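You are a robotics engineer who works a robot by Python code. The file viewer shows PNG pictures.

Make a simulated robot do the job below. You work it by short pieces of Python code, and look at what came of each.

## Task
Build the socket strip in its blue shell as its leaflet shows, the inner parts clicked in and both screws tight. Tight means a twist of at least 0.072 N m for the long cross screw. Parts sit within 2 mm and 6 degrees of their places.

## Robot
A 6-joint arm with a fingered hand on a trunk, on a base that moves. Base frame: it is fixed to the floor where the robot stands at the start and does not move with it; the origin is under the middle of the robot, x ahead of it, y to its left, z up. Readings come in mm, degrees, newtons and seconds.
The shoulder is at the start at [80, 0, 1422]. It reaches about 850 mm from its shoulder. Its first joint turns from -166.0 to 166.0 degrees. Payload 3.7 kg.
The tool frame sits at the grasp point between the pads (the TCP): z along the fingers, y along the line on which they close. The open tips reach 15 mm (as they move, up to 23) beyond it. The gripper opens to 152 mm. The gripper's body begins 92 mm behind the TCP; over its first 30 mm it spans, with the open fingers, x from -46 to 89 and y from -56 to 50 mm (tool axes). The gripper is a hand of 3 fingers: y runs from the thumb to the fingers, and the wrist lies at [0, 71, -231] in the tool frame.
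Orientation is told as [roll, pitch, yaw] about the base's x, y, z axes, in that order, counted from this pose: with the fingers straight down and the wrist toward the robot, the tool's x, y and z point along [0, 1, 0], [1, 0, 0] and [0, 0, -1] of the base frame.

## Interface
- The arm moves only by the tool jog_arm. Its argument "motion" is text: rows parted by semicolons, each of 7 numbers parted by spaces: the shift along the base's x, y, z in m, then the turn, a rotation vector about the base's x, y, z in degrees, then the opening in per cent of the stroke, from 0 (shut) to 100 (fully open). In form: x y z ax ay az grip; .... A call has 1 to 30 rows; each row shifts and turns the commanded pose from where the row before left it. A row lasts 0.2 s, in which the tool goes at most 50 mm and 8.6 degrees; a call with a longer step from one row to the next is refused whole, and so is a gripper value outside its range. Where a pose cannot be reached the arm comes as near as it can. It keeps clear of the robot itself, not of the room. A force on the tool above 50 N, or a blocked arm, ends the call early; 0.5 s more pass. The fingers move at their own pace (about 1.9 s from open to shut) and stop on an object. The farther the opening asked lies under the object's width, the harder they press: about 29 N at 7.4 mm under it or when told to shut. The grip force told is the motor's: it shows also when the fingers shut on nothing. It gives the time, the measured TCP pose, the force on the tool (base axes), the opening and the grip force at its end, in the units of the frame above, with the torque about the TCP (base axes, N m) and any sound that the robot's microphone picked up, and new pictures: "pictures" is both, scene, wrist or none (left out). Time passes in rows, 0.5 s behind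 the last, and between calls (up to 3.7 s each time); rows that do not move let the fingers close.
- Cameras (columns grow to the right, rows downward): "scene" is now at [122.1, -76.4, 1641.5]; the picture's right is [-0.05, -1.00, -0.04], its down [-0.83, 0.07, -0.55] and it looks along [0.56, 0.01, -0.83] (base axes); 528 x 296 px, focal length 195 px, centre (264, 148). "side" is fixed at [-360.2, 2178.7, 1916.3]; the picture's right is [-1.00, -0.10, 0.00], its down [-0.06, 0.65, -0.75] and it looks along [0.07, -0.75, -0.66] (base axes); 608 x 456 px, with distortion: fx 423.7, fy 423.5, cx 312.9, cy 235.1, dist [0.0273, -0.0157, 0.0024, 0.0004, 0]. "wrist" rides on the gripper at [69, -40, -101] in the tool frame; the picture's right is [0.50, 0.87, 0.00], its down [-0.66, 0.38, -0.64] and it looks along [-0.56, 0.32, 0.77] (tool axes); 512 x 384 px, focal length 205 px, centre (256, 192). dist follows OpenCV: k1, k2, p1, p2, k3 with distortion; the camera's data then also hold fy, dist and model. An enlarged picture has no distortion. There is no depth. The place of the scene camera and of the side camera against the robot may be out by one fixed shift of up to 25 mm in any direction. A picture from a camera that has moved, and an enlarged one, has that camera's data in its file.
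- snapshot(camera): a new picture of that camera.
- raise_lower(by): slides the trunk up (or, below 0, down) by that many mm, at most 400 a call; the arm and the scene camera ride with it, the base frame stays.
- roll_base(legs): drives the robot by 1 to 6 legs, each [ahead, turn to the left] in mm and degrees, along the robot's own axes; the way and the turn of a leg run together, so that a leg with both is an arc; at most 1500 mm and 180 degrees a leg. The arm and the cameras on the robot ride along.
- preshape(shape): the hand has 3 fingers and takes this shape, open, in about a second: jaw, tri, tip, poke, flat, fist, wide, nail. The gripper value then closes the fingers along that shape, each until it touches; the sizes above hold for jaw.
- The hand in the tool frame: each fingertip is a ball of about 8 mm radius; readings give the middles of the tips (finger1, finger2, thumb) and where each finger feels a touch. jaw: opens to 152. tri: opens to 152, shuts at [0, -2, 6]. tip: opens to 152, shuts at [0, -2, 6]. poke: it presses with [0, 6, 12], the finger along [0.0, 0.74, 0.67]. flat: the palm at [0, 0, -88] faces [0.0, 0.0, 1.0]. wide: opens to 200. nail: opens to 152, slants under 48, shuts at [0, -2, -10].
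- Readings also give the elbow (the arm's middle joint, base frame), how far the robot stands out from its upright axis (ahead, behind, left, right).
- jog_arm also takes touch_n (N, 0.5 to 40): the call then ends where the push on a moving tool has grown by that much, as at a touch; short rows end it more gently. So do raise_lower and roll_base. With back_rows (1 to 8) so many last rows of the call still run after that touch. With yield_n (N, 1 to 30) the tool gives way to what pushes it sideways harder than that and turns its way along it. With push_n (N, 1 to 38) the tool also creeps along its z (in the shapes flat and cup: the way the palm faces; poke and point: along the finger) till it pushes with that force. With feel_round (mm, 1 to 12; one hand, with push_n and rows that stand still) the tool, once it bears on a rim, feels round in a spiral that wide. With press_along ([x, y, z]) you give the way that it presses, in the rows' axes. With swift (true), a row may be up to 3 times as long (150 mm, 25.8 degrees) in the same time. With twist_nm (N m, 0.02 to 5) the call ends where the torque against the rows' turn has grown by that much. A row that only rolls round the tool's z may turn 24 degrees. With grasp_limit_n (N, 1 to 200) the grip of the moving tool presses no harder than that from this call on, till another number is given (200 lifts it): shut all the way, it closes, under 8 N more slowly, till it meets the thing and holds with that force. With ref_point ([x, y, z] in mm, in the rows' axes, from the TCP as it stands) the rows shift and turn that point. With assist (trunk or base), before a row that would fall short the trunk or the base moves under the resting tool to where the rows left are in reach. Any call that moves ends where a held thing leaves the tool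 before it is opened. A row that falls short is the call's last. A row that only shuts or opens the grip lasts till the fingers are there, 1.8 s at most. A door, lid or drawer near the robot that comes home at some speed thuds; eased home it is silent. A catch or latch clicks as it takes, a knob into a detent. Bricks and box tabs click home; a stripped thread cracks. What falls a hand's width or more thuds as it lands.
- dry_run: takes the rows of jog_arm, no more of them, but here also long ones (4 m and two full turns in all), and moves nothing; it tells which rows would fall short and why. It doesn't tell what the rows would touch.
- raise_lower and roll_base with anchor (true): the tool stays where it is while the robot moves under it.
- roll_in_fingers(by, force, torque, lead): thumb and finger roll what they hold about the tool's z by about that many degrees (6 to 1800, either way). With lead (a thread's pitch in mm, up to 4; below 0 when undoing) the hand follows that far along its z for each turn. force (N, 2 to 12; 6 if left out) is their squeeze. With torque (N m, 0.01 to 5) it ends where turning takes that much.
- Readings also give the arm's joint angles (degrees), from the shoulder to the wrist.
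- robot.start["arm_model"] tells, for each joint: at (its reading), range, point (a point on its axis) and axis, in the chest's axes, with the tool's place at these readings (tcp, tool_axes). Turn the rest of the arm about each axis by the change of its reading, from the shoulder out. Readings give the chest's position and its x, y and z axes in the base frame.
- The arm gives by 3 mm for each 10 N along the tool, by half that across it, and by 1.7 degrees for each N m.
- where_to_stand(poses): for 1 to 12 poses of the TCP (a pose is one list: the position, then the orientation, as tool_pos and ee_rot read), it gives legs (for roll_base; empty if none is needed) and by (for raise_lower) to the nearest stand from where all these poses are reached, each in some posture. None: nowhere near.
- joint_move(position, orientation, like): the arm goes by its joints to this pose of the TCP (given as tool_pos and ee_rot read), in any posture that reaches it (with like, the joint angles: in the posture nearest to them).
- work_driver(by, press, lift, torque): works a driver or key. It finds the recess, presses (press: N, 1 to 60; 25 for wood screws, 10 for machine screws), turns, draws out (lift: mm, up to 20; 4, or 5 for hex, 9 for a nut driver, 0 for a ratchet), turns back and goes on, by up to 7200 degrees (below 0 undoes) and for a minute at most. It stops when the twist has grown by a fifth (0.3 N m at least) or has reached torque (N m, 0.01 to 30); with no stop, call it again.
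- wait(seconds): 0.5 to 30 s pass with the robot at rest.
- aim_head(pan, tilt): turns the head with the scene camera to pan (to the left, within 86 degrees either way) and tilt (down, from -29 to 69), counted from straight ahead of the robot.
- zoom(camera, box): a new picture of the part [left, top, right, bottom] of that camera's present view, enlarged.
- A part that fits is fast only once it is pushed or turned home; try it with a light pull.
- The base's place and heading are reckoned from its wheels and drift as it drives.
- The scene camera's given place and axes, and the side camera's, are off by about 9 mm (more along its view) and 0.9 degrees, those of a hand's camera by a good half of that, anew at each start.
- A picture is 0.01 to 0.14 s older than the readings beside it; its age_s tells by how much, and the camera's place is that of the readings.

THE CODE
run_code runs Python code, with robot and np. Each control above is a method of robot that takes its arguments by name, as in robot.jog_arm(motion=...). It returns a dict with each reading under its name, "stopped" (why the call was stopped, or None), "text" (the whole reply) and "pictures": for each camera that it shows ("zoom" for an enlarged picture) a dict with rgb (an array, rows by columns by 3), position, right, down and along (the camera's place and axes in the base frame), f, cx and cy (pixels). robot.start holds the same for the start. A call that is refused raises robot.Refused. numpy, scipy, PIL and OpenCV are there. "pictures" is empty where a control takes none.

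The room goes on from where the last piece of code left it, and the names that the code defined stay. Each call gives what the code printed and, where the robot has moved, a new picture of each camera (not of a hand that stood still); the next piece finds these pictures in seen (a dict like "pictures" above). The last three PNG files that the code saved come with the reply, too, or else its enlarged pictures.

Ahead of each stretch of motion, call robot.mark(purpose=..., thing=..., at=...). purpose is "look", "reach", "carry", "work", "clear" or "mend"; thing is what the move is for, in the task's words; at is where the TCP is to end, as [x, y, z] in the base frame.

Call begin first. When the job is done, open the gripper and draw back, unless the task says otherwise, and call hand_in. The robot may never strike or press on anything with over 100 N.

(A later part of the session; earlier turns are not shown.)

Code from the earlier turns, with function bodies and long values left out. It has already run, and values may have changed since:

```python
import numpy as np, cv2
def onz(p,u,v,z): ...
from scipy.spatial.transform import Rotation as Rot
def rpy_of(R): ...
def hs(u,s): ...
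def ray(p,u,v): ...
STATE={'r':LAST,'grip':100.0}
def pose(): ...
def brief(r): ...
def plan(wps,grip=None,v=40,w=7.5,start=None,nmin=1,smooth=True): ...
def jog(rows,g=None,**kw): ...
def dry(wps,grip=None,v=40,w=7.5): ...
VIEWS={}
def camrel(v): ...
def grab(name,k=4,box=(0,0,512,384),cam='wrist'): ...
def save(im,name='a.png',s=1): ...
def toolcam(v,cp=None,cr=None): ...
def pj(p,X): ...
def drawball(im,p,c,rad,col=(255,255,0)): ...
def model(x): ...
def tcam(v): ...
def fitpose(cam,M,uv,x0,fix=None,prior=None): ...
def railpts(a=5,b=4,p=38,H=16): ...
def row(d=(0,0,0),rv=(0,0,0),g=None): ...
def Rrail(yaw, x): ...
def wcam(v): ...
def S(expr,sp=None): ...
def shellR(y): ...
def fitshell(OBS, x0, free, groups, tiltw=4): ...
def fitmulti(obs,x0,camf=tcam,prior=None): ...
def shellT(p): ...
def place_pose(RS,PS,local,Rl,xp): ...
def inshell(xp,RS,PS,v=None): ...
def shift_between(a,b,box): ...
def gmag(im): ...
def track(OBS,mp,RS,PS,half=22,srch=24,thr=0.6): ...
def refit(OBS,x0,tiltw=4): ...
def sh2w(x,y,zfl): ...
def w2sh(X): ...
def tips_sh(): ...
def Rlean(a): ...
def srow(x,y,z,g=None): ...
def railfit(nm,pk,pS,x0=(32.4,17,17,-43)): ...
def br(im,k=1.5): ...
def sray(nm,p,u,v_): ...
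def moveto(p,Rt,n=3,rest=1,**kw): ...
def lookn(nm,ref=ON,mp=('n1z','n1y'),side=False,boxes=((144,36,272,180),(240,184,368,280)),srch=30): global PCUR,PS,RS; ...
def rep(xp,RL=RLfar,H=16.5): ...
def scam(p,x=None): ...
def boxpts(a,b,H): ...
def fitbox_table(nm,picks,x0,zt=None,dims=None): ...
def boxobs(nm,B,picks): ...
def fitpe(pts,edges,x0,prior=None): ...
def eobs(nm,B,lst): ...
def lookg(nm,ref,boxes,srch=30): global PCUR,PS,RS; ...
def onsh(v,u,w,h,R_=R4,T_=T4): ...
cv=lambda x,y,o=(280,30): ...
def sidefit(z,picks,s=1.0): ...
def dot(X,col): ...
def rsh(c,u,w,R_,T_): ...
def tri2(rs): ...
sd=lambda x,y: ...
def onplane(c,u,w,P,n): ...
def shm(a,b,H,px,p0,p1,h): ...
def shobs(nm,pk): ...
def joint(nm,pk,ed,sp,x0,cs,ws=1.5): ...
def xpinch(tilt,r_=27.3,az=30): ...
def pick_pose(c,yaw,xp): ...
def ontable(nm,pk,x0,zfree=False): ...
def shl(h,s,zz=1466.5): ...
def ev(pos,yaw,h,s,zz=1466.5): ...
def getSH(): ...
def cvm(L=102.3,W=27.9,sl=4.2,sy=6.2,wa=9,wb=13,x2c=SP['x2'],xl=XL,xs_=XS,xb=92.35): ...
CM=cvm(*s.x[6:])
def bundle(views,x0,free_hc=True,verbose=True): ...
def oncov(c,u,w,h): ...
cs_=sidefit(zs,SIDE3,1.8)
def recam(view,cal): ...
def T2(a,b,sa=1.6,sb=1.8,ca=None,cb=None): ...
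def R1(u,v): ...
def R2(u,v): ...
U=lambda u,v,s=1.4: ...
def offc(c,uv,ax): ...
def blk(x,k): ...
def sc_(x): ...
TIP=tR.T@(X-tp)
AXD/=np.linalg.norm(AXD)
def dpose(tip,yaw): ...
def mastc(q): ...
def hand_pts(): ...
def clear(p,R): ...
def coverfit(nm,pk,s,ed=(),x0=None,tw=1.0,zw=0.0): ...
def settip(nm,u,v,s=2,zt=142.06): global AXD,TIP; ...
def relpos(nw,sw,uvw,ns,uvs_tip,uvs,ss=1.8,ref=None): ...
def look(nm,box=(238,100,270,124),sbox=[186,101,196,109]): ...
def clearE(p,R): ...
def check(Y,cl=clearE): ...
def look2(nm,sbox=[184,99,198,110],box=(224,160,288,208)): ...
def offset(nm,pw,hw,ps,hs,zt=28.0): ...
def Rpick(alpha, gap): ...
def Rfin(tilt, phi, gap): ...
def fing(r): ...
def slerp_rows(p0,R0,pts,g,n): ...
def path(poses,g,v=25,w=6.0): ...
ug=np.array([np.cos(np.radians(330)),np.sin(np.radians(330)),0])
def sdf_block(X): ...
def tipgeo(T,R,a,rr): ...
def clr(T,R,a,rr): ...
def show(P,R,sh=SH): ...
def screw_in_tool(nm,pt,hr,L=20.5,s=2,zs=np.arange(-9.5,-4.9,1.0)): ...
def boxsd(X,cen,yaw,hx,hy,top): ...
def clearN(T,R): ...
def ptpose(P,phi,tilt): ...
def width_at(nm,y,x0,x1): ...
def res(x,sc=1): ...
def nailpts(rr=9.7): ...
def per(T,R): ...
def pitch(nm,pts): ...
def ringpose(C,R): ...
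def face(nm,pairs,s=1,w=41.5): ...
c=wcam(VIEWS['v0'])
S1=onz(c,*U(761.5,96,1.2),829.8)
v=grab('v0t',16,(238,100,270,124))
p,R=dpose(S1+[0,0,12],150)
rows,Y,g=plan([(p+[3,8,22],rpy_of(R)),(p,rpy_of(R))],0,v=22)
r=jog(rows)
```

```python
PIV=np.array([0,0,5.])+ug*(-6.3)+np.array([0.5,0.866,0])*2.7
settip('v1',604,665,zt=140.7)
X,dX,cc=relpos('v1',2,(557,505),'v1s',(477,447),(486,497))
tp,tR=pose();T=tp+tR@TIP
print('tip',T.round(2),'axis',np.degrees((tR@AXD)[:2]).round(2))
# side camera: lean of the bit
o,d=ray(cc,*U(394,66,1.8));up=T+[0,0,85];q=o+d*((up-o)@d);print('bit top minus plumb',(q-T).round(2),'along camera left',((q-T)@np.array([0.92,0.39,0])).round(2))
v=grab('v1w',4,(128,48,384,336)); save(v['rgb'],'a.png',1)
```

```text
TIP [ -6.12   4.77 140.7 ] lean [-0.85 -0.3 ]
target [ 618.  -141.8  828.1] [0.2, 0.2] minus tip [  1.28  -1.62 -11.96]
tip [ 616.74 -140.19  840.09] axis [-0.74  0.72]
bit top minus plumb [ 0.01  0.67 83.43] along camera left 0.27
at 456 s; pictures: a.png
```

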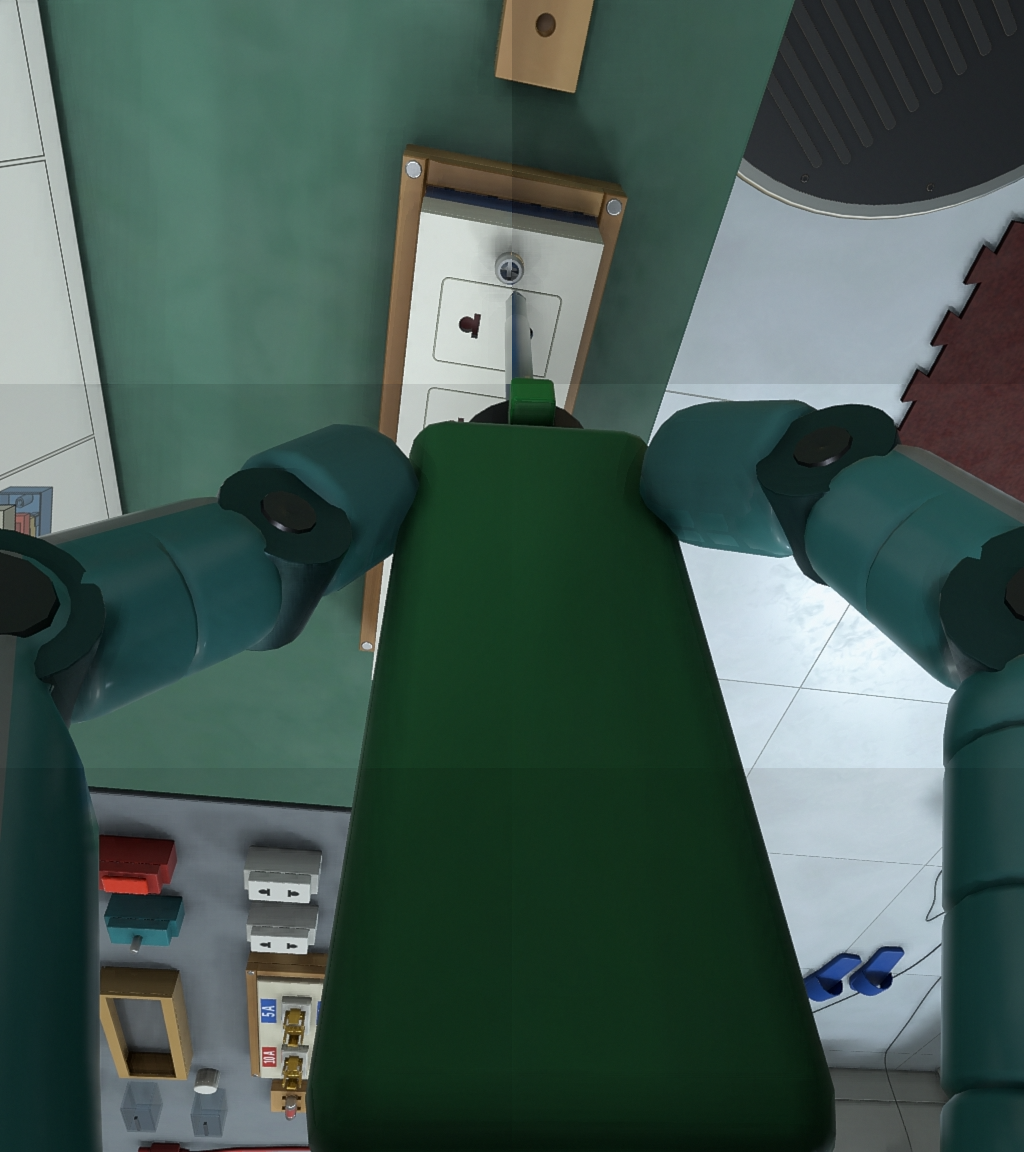

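```python
tp,tR=pose()
_,Rw=dpose(X,150);rv=Rot.from_matrix(Rw@tR.T).as_rotvec(degrees=True)*0.7;print(rv)
d=dX+[0,0,5]
r=jog([row(d/3,rv/3,g=0)]*3,ref_point=(tR@TIP).round(2).tolist())
look('v2',sbox=[180,100,194,111])
```

```text
[-0.5  -0.52  0.07]
time_s: 457.0
tool_pos: [621.9, -148.9, 974.0]
ee_rot: [0.9, -0.8, 149.9]
force: [0.2, -0.1, -3.2]
ft_torque: [-0.03, 0.02, 0.01]
grip_width: 44.7
grip_force: 28.9
fingertips: [[26.0, 15.6, 5.5], [-27.1, 16.5, 5.4], [-0.2, -26.5, 5.2]]
touch: [[22.9, 14.3, 5.3], [-22.5, 13.7, 5.0], [1.8, -20.4, 5.7]]
joint angles: [23.3, -2.2, 0.0, 118.1, -28.3, -87.9, -139.0]
joints allow a turn about the tool's z of: [50.0, -30.0]
at 457 s; pictures: scene, wrist, side, a.png, b.png
```

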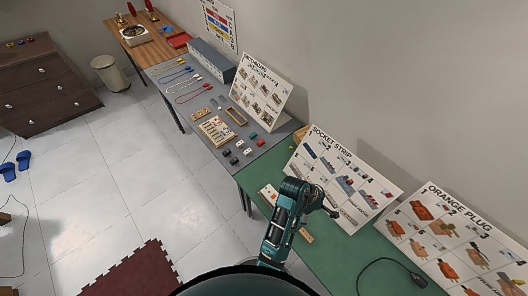

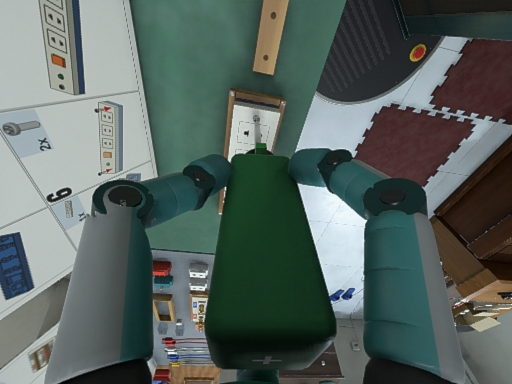

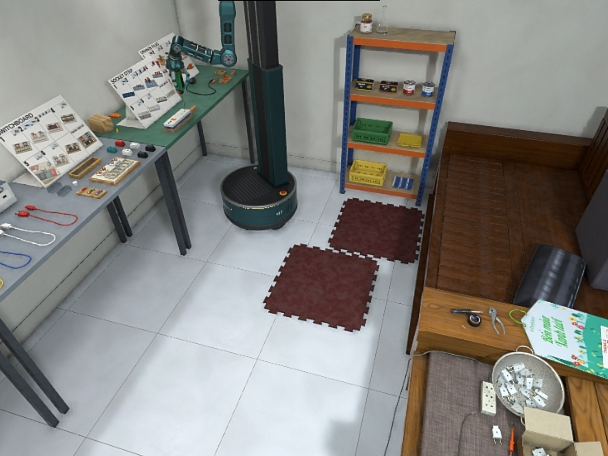

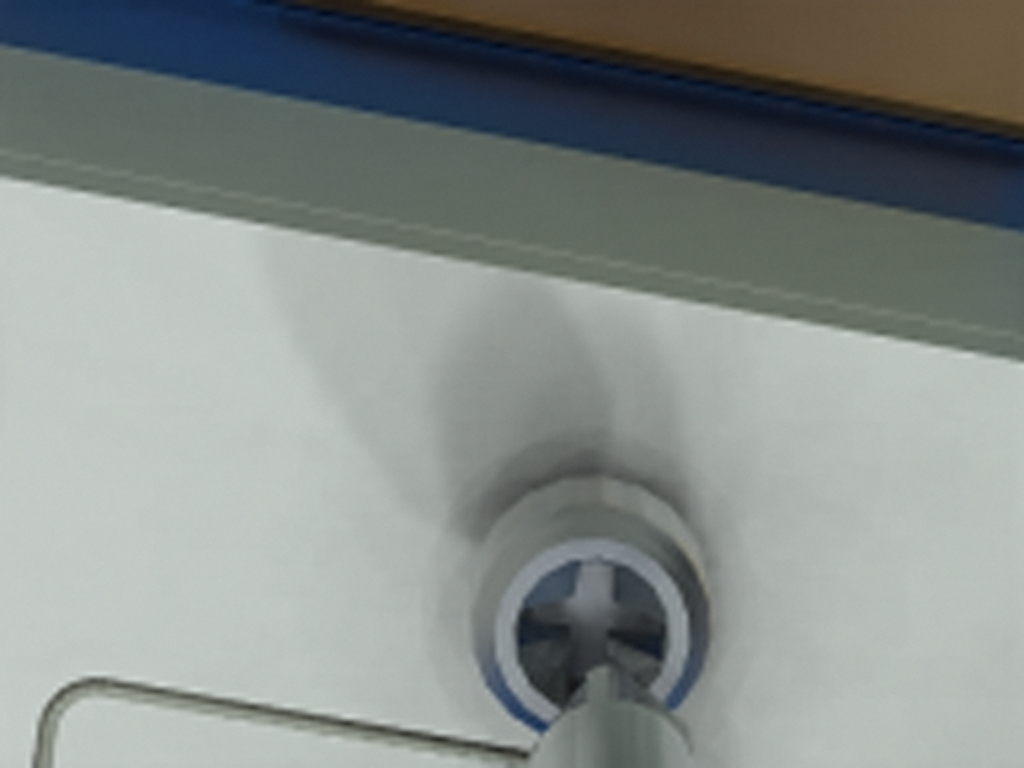

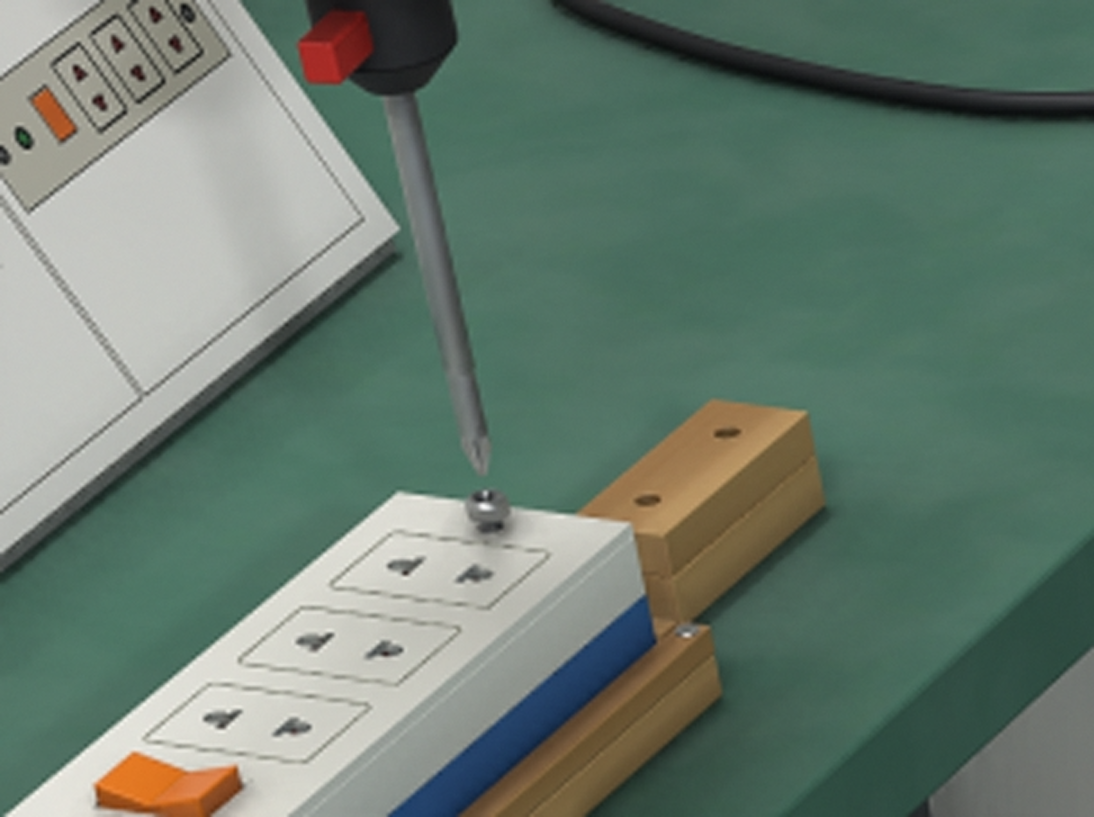

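```python
settip('v2',606,673,zt=140.7)
X,dX,cc=relpos('v2',2,(591,635),'v2s',(483,473),(486,497))
if np.hypot(*dX[:2])<1.0:
    robot.mark(purpose='work',thing='right cross screw',at=(pose()[0]+[0,0,-10]).round().tolist())
    r=robot.work_driver(by=3600,press=10,lift=4);STATE['r']=r;print(r['text'])
    look('v3',sbox=[180,100,194,111])
```

```text
TIP [ -6.34   4.99 140.7 ] lean [-0.94 -0.21]
target [ 618.3 -141.4  828.1] [0.1, 0.1] minus tip [ 0.36  0.48 -5.18]
time_s: 483.7
tool_pos: [625.7, -141.6, 963.6]
ee_rot: [3.7, -1.0, 150.2]
force: [-1.6, 0.7, -3.9]
ft_torque: [-0.01, 0.03, 0.03]
grip_width: 45.7
grip_force: 29.1
shape: jaw
fingertips: [[27.9, 16.1, 5.4], [-26.8, 14.8, 5.0], [0.0, -25.7, 4.1]]
touch: [[22.8, 13.8, 5.3], [-22.1, 13.1, 5.6], [2.2, -20.5, 4.5]]
joint angles: [20.7, -0.5, 0.0, 113.8, -31.0, -88.2, -137.7]
elbow: [337.3, -181.4, 1125.7]
trunk travel left (down, up): [-826.0, 14.0]
robot x, y, heading: [242.7, -245.6, 41.1]
stands out: [417.0, 268.0, 304.0, 304.0]
chest position: [244.6, -245.5, 1465.7]
chest axes: [[0.7581, 0.6522, -0.0003], [-0.6522, 0.7581, 0.0001], [0.0003, 0.0001, 1.0]]
head pan, tilt: [-2.8, 56.2]
turned: 0.0
stopped: it turns freely and follows no thread
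at 484 s; pictures: scene, wrist, side, a.png, b.png
```

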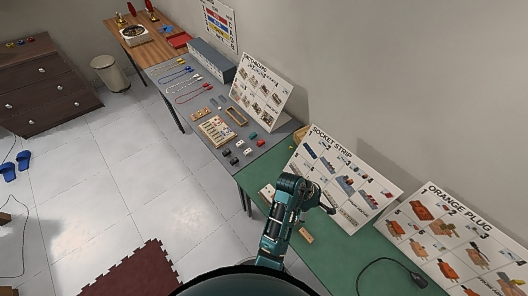

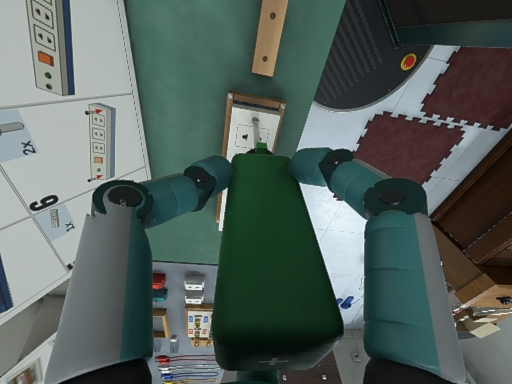

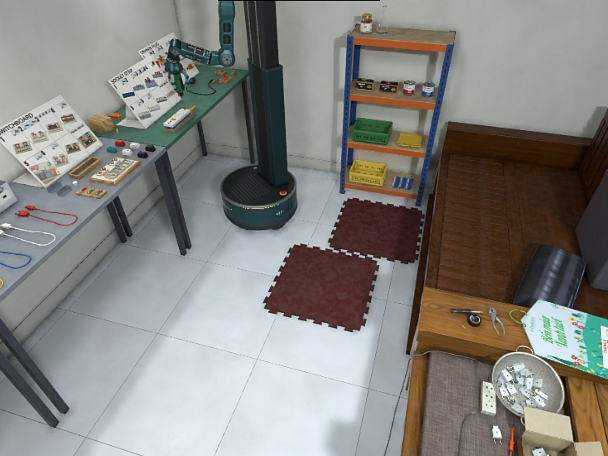

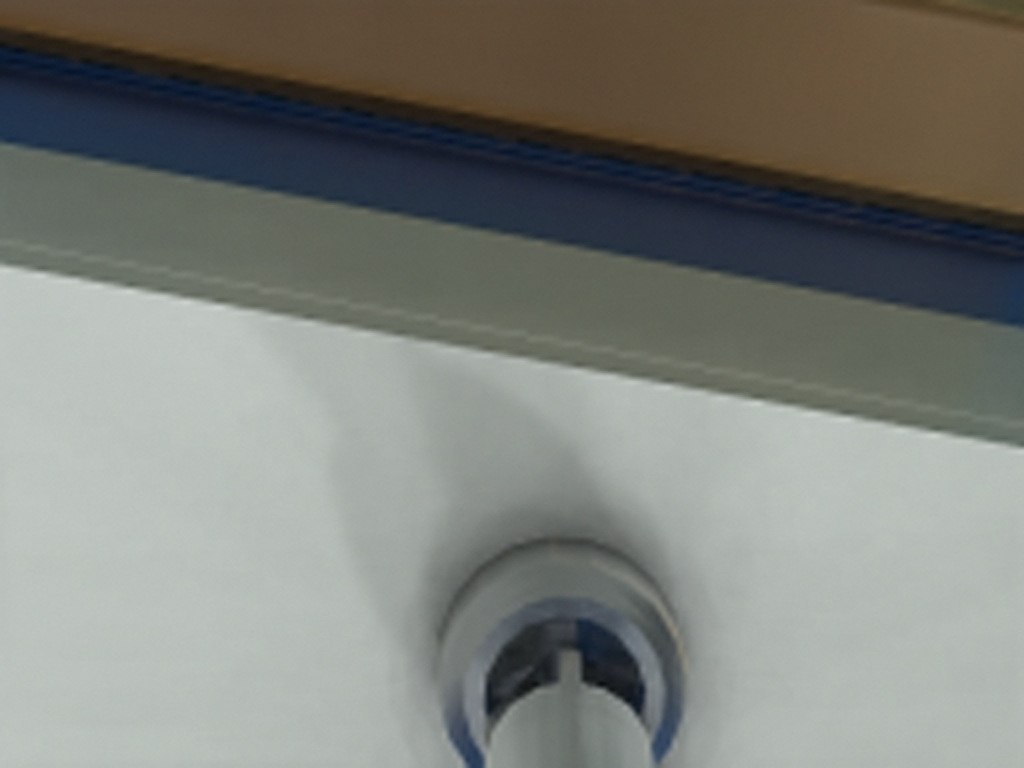

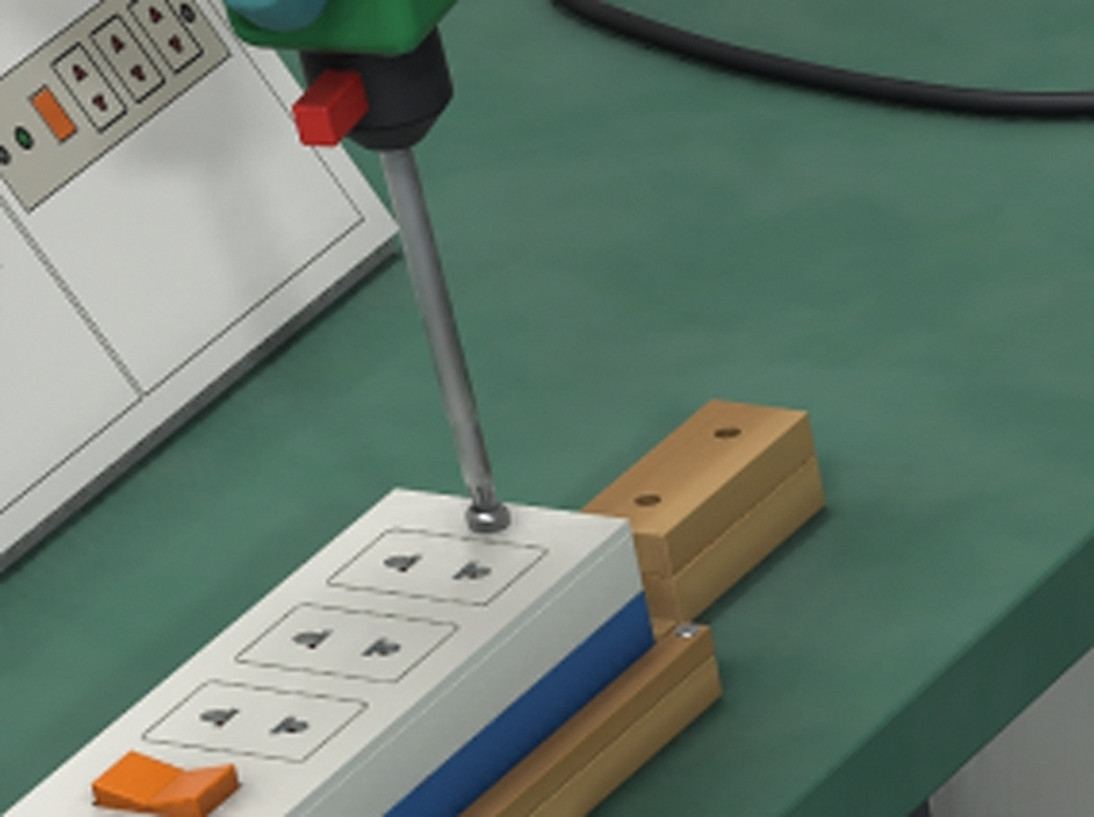

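```python
print({k:v for k,v in r.items() if k not in('pictures','text')}.keys())
ims=[cv2.resize(VIEWS[n+'s']['rgb'][250:310,240:305],None,fx=9,fy=9,interpolation=cv2.INTER_CUBIC) for n in ('v2','v3')]
save(np.hstack(ims),'a.png',1)
def headh(nm,top,e1,e2):
    c=wcam(VIEWS[nm]);zc=821.5
    A=onz(c,*U(*e1,2),zc);B=onz(c,*U(*e2,2),zc);n=np.cross([0,0,1],(B-A)/np.linalg.norm(B-A));n*=np.sign(n[1])
    print(nm,[(h,round(float((onz(c,*U(*top,2),zc+h)-A)@n),2)) for h in (4.4,5.5,7.3)],np.degrees(np.arctan2(n[1],n[0])).round(1))
headh('v1',(557,505),(0,58),(1023,241));headh('v2',(591,635),(0,179),(1023,359));headh('v3',(567,700),(0,264),(1023,447))
print(CM if isinstance(CM,dict) else type(CM))
z=robot.zoom(camera='scene',box=[250,170,338,219])['pictures']['zoom'];save(z['rgb'],'b.png',2)
```

```text
dict_keys(['stopped', 'time_s', 'tool_pos', 'ee_rot', 'force', 'ft_torque', 'grip_width', 'grip_force', 'shape', 'fingertips', 'touch', 'joint angles', 'elbow', 'trunk travel left (down, up)', 'robot x, y, heading', 'stands out', 'chest position', 'chest axes', 'head pan, tilt', 'turned'])
v1 [(4.4, 11.27), (5.5, 10.89), (7.3, 10.25)] 79.7
v2 [(4.4, 11.34), (5.5, 10.94), (7.3, 10.29)] 79.8
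v3 [(4.4, 10.36), (5.5, 10.01), (7.3, 9.43)] 79.6
{'--': array([-102.26,  -28.03,    0.  ]), '-+': array([-102.26,   28.03,    0.  ]), '++': array([102.26,  28.03,   0.  ]), '+-': array([102.26, -28.03,   0.  ]), 'h+': array([92.35,  0.  ,  0.  ]), 'h-': array([-92.35,   0.  ,   0.  ]), 'lamp': array([-70.96,   0.  ,   0.  ]), 'w+-': array([-32.35, -12.8 ,   0.  ]), 'w++': array([-32.35,  12.8 ,   0.  ]), 'w-+': array([-49.54,  12.8 ,   0.  ]), 'w--': array([-49.54, -12.8 ,   0.  ]), 's1++': array([-1.59,  5.59,  0.  ]), 's1+-': array([-1.59, -5.59,  0.  ]), 's1-+': array([-9.92,  5.59,  0.  ]), 's1--': array([-9.92, -5.59,  0.  ]), 's2++': array([36.41,  5.59,  0.  ]), 's2+-': array([36.41, -5.59,  0.  ]), 's2-+': array([28.08,  5.59,  0.  ]), 's2--': array([28.08, -5.59,  0.  ]), 's3++': array([74.41,  5.59,  0.  ]), 's3+-': array([74.41, -5.59,  0.  ]), 's3-+': array([66.08,  5.59,  0.  ]), 's3--': array([66.08, -5.59,  0.  ]), 'b--': array([-102.26,  -28.03,   16.  ]), 'b-+': array([-102.26,   28.03,   16.  ]), 'b++': array([102.26,  28.03,  16.  ]), 'b+-': array([102.26, -28.03,  16.  ]), 'n+-': array([107.21, -32.94,  26.73]), 'n++': array([107.21,  32.94,  26.73]), 'n--': array([-107.21,  -32.94,   26.73])}
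at 484 s; pictures: a.png, b.png
```

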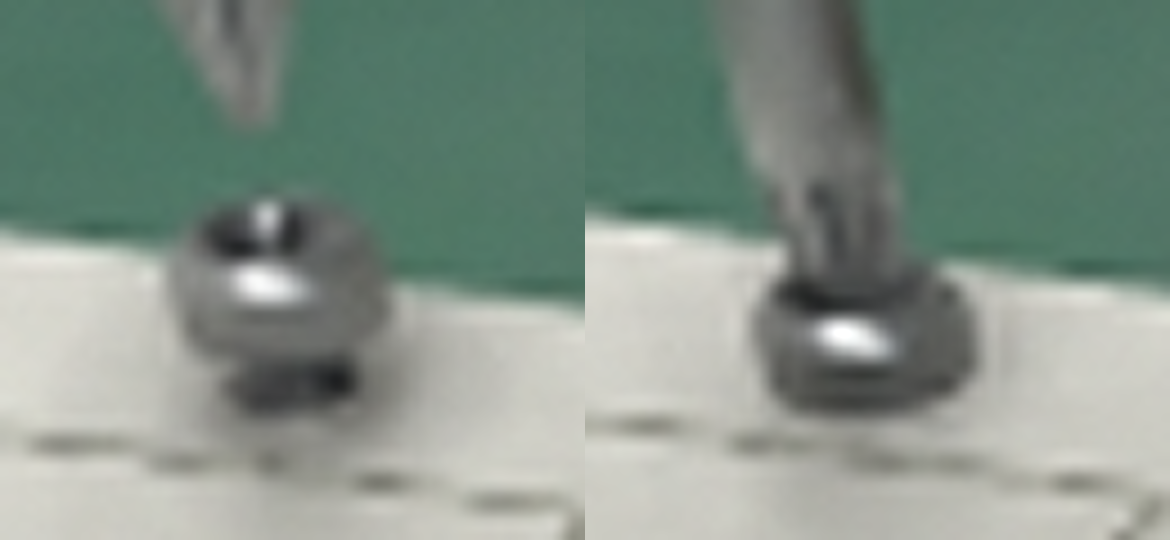

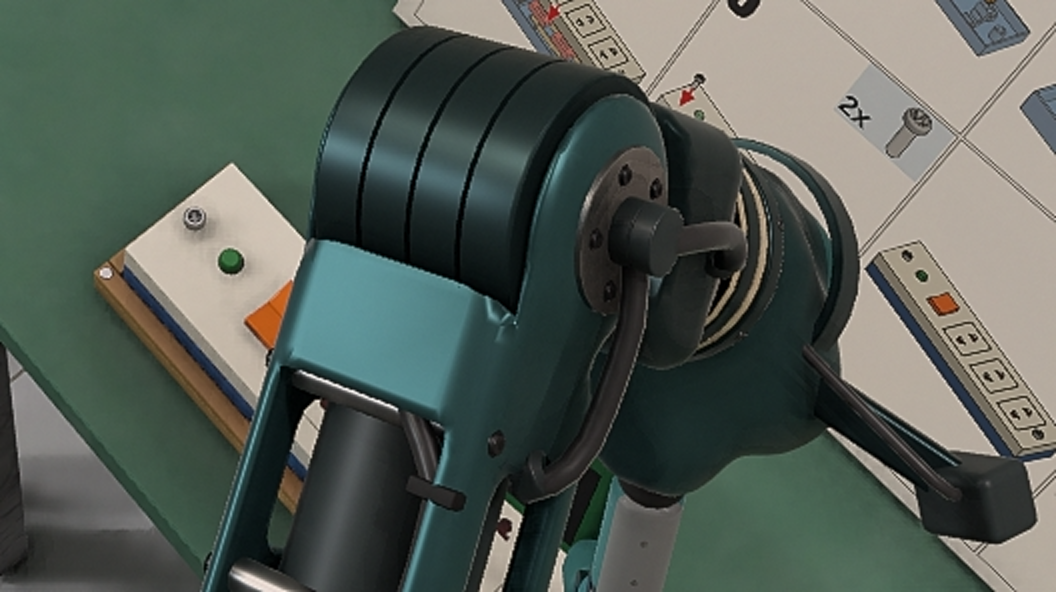

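```python
import inspect
look('w0',sbox=[180,100,194,111])
v=grab('w0w',2,(0,0,512,384)); save(v['rgb'],'c.png',1)
```

```text
at 484 s; pictures: a.png, b.png, c.png
```

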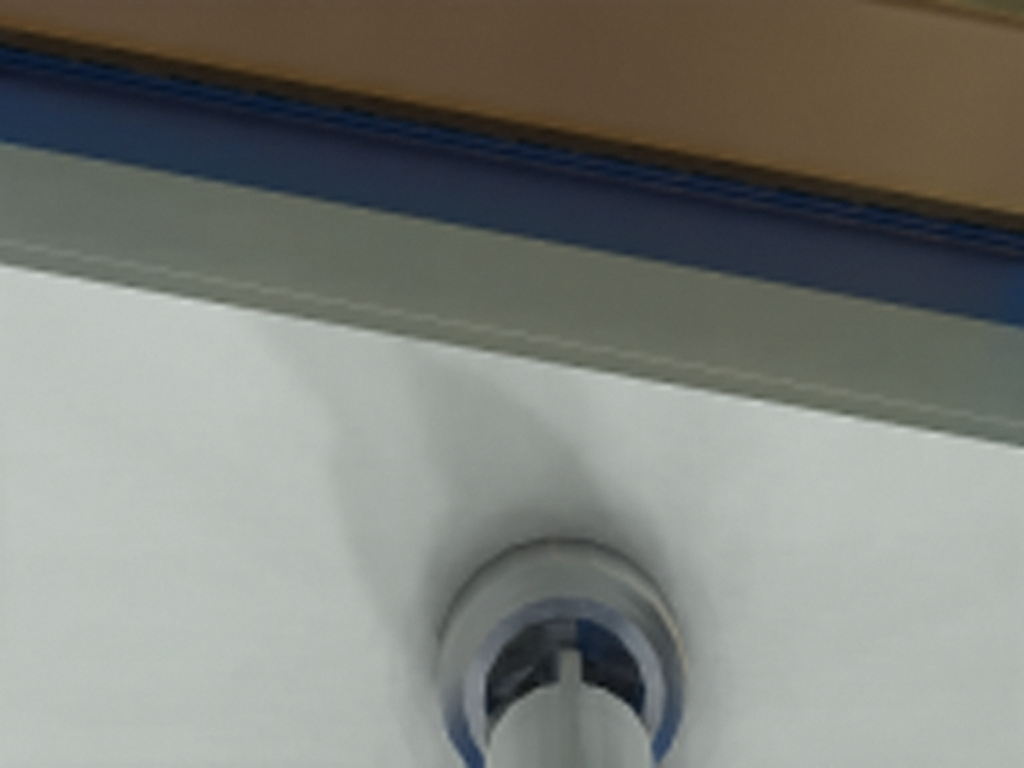

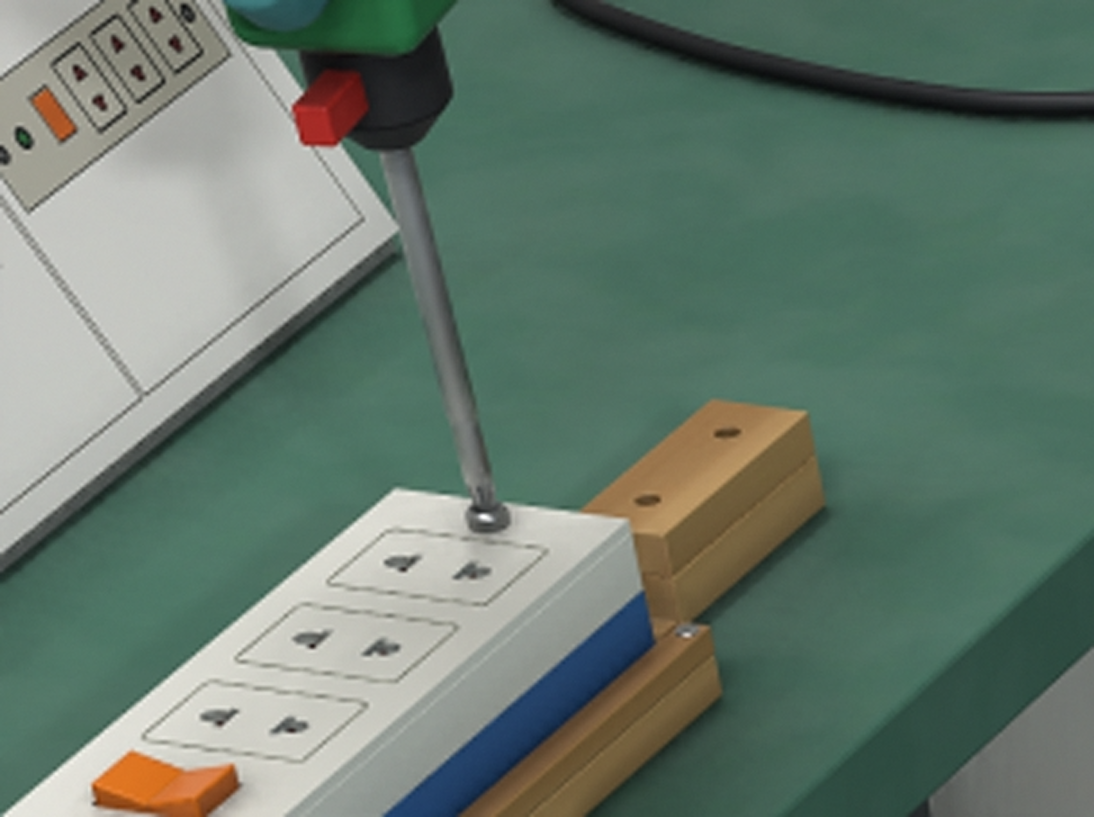

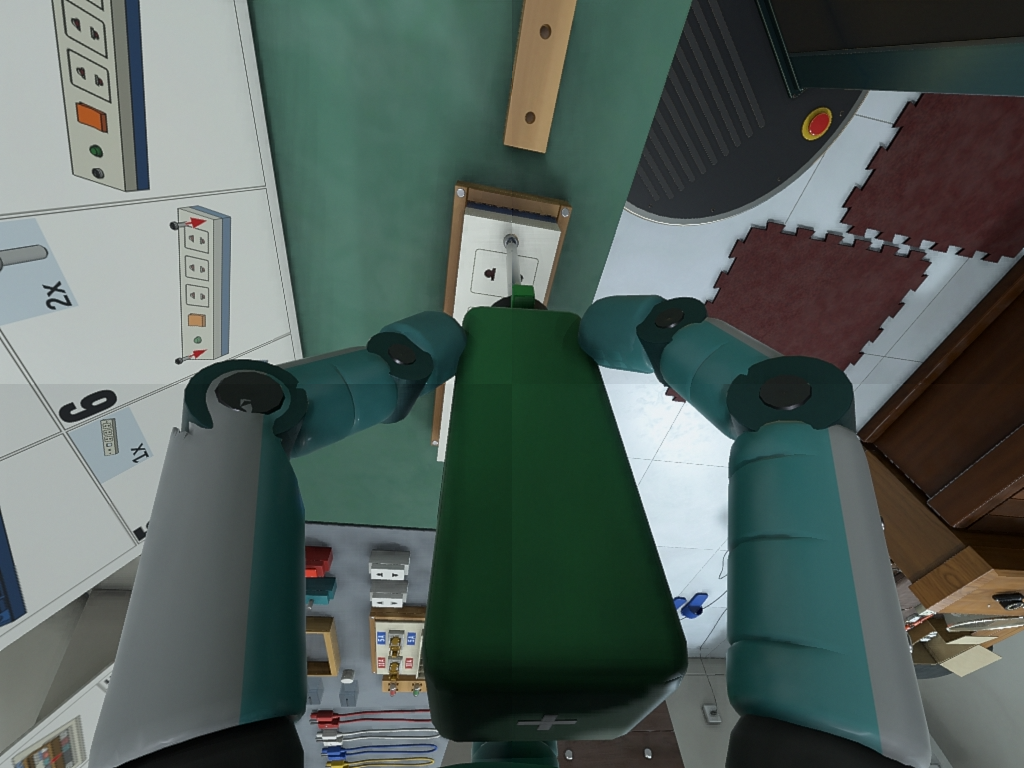

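```python
print('old TIP',TIP,'PIV',PIV,'AXD',AXD)
tp,tR=pose();print(tp,rpy_of(tR))
T1=onz(tcam(VIEWS['w0']),*U(570,655,2),140.7);print('tip now',T1, tp+tR@T1)
a=(T1-PIV)/np.linalg.norm(T1-PIV);print('bit dir base',(tR@a).round(3))
c=recam(VIEWS['w0s'],cs_)
for P in (tp+tR@T1,tp+tR@(T1-70*a),tp+tR@T1+[0,0,70]):
    print(np.array(pj(c,P))*1.8)
print(robot.start['text'])
```

```text
old TIP [ -6.34   4.99 140.7 ] PIV [-4.11  5.49  5.  ] AXD [-0.02 -0.    1.  ]
[ 625.7 -141.6  963.6] [  3.7  -1.  150.2]
tip now [ -6.42   3.51 140.7 ] [ 619.19 -140.96  822.86]
bit dir base [-0.03 -0.04 -1.  ]
[480.99 517.21]
[400.16 205.82]
[412.93 200.38]
time_s: 0.0
tool_pos: [367.9, -496.3, 1032.1]
ee_rot: [3.3, 1.7, 3.1]
force: [0.3, 0.8, -0.2]
ft_torque: [-0.03, 0.0, 0.01]
grip_width: 151.9
grip_force: 0.0
shape: jaw
fingertips: [[72.5, 42.9, 6.4], [-73.0, 42.6, 6.4], [0.0, -83.8, 6.1]]
joint angles: [50.9, 61.5, 0.0, 33.3, -36.9, -117.7, -65.1]
elbow: [281.9, -249.2, 1291.8]
trunk travel left (down, up): [-782.0, 58.0]
robot x, y, heading: [-0.5, 3.7, -0.1]
stands out: [507.0, 268.0, 304.0, 580.0]
chest position: [1.0, -61.8, 1425.1]
chest axes: [[1.0, 0.0001, -0.0002], [-0.0001, 0.999, 0.0438], [0.0002, -0.0438, 0.999]]
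head pan, tilt: [-2.8, 56.2]
at 484 s; pictures: none, as the robot has not moved
```

```python
settip('w0',570,655,zt=140.7)
tp,tR=pose();T=tp+tR@TIP
P,R=dpose(T,150);rv=Rot.from_matrix(R@tR.T).as_rotvec(degrees=True);print(P,rpy_of(R),rv)
rows=[row((0,0,0),rv/3,0)]*3
print(robot.dry_run(motion='; '.join([row((P-tp)/3,rv/3,0)]*3))['text'])
z=robot.zoom(camera='side',box=[184,104,190,108.5])['pictures']['zoom'];save(z['rgb'],'b.png',1.5)
v=grab('w0z',24,(244,108,266,124));save(v['rgb'],'a.png',2)
```

```text
TIP [ -6.42   3.51 140.7 ] lean [-0.98 -0.84]
[ 622.   -147.22  963.58] [  0.98  -0.84 149.99] [ 2.28 -1.5  -0.25]
every row is in reach
fingertips at the last pose, as now bent (base frame): [[593.0, -164.0, 959.0], [622.0, -117.0, 958.0], [643.0, -160.0, 959.0]]
at 484 s; pictures: scene, wrist, side, b.png
```

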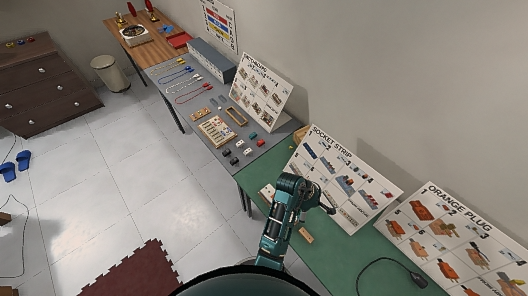

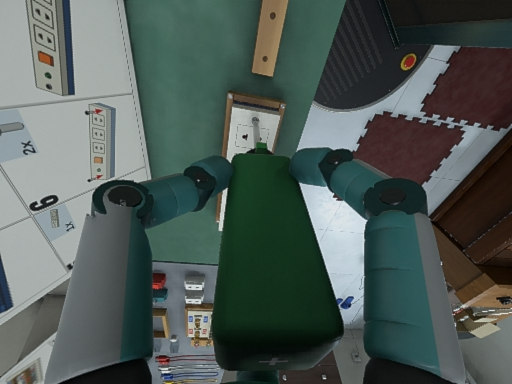

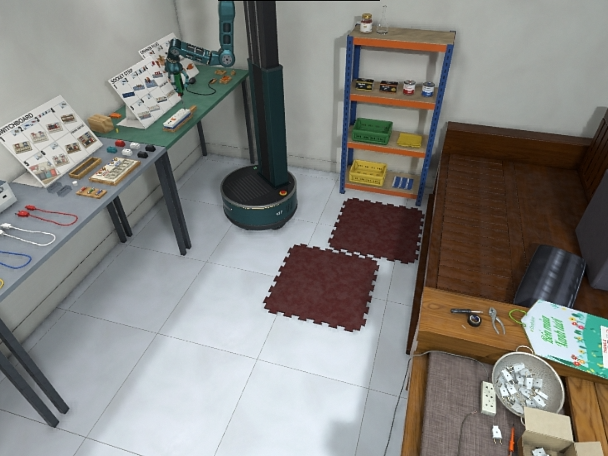

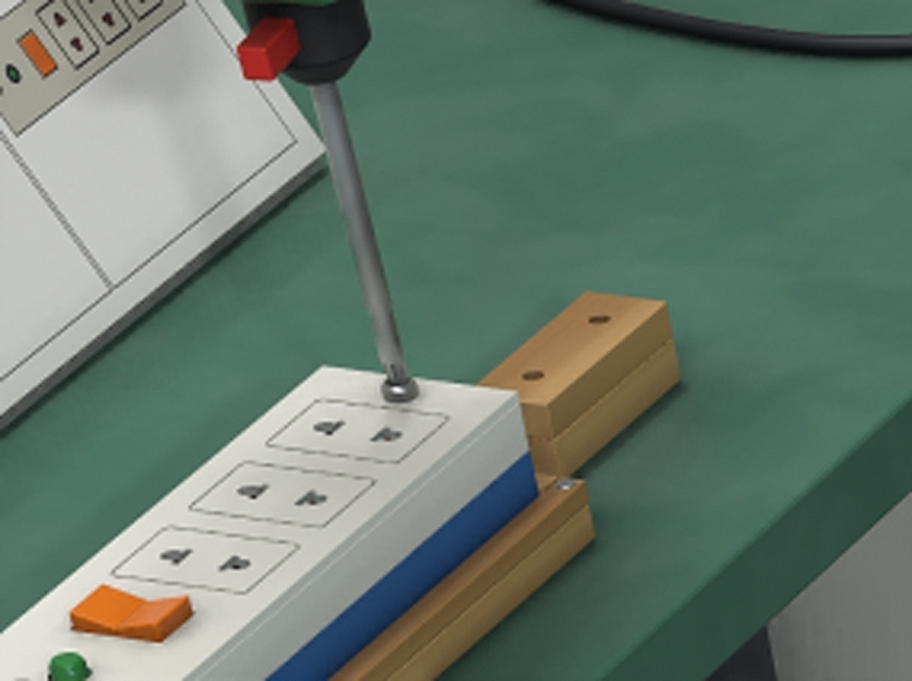

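```python
robot.mark(purpose='work',thing='right cross screw: set the driver upright and drive it tight',at=[float(x) for x in P])
r=jog([row((0,0,0),rv/3,0)]*3+[row(g=0)]*3,ref_point=[float(x) for x in tR@TIP])
look('w1',sbox=[180,100,194,111])
```

```text
time_s: 485.0
tool_pos: [618.6, -147.5, 964.3]
ee_rot: [0.9, -0.5, 149.9]
force: [-0.5, 0.6, -2.7]
mean force: [-0.13, 0.43, -2.55]
ft_torque: [0.0, 0.0, 0.01]
grip_width: 45.7
grip_force: 28.0
fingertips: [[27.9, 16.1, 5.4], [-26.8, 14.8, 5.0], [0.0, -25.7, 4.1]]
touch: [[23.0, 13.5, 4.9], [-21.7, 13.1, 5.1], [2.3, -20.0, 3.5]]
joint angles: [22.9, -3.2, 0.0, 116.8, -28.8, -85.7, -137.4]
joints allow a turn about the tool's z of: [50.0, -30.0]
at 485 s; pictures: scene, wrist, side, a.png, b.png
```

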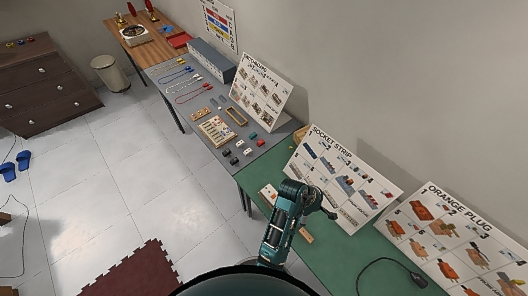

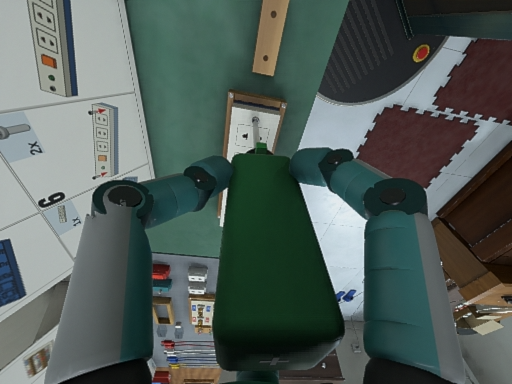

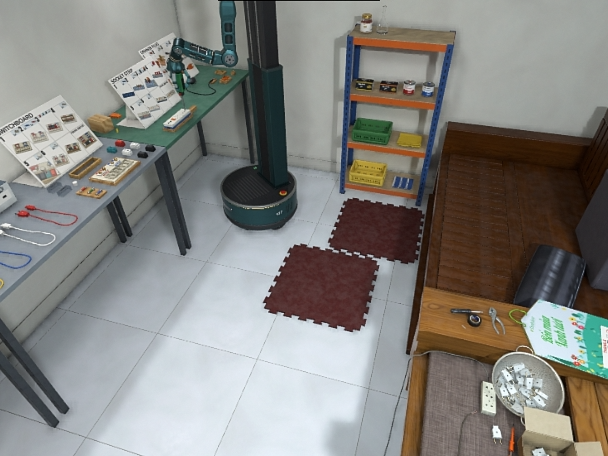

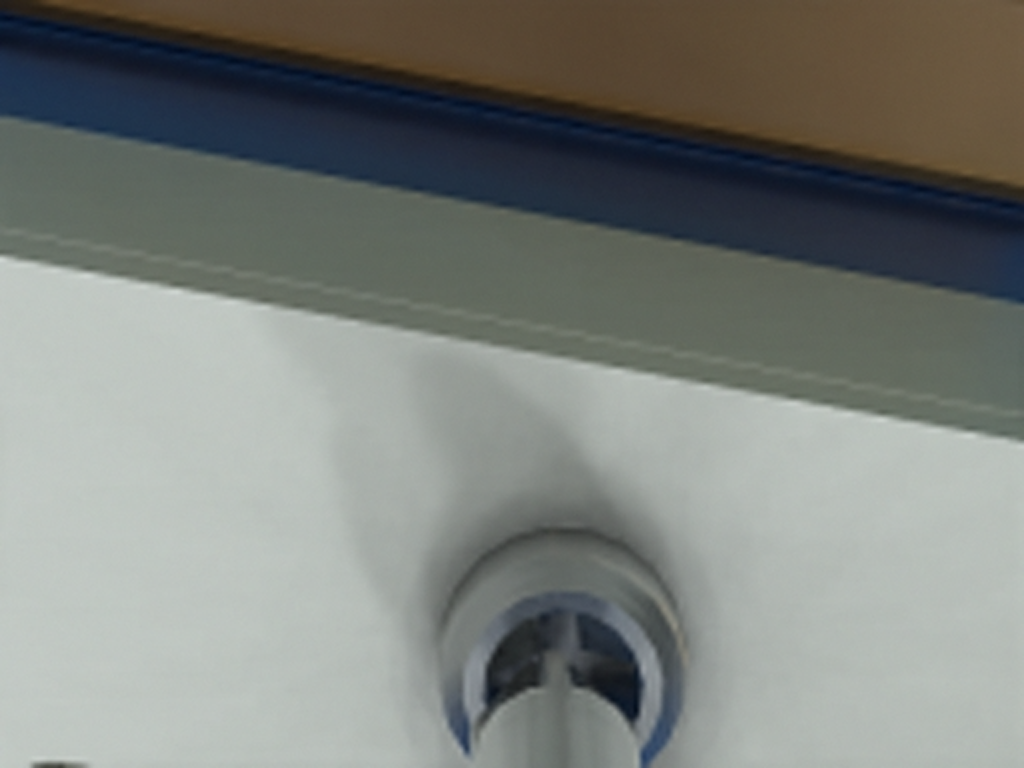

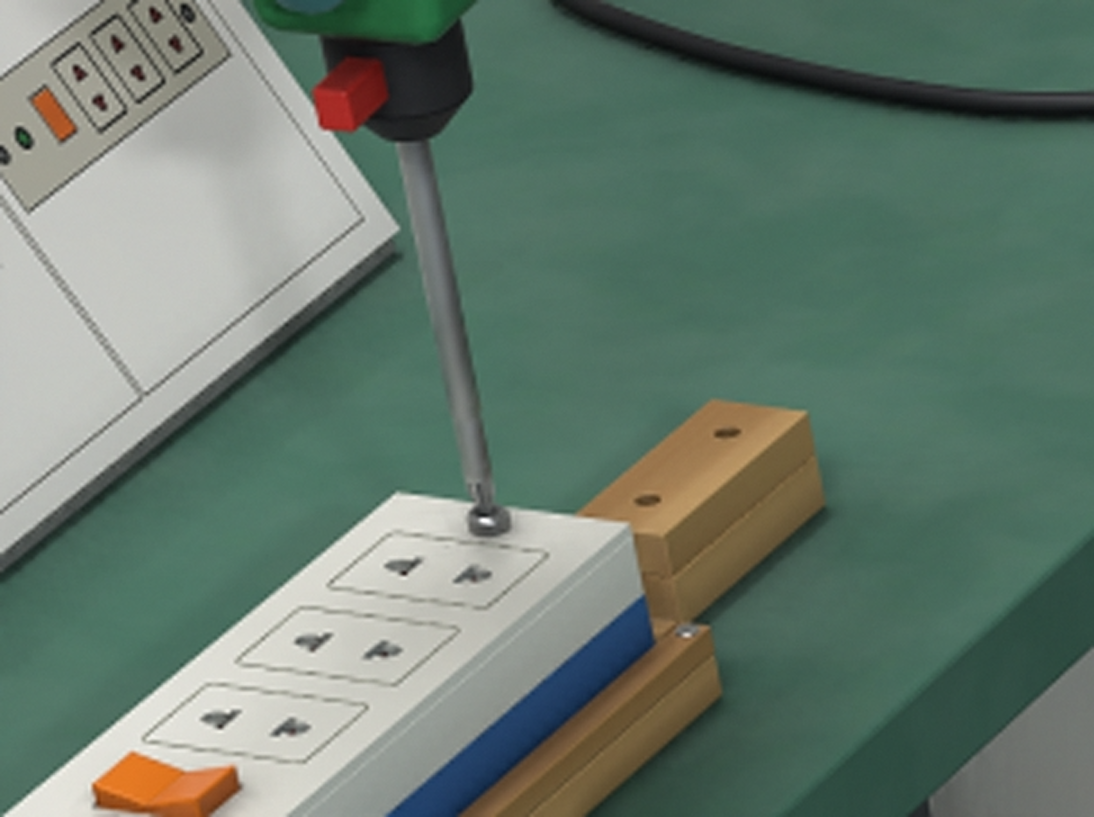

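```python
r=jog([row(g=0)]*10,push_n=14)
print([l for l in r['text'].split('\n') if 'sound' in l or 'stop' in l])
look('w2',sbox=[180,100,194,111])
```

```text
time_s: 487.5
tool_pos: [620.5, -149.2, 962.6]
ee_rot: [0.8, -0.3, 150.0]
force: [-1.2, -0.7, 12.6]
mean force: [-0.73, -0.58, 9.89]
ft_torque: [-0.04, 0.15, -0.02]
grip_width: 46.3
grip_force: 28.7
fingertips: [[27.9, 16.1, 5.4], [-25.9, 15.1, 3.9], [0.2, -24.4, 4.7]]
touch: [[23.6, 14.2, 5.3], [-21.9, 12.2, 3.3], [2.2, -20.1, 4.1]]
joint angles: [22.9, -3.1, 0.0, 116.1, -28.8, -85.1, -137.3]
joints allow a turn about the tool's z of: [50.0, -30.0]
[]
at 488 s; pictures: scene, wrist, side, a.png, b.png
```

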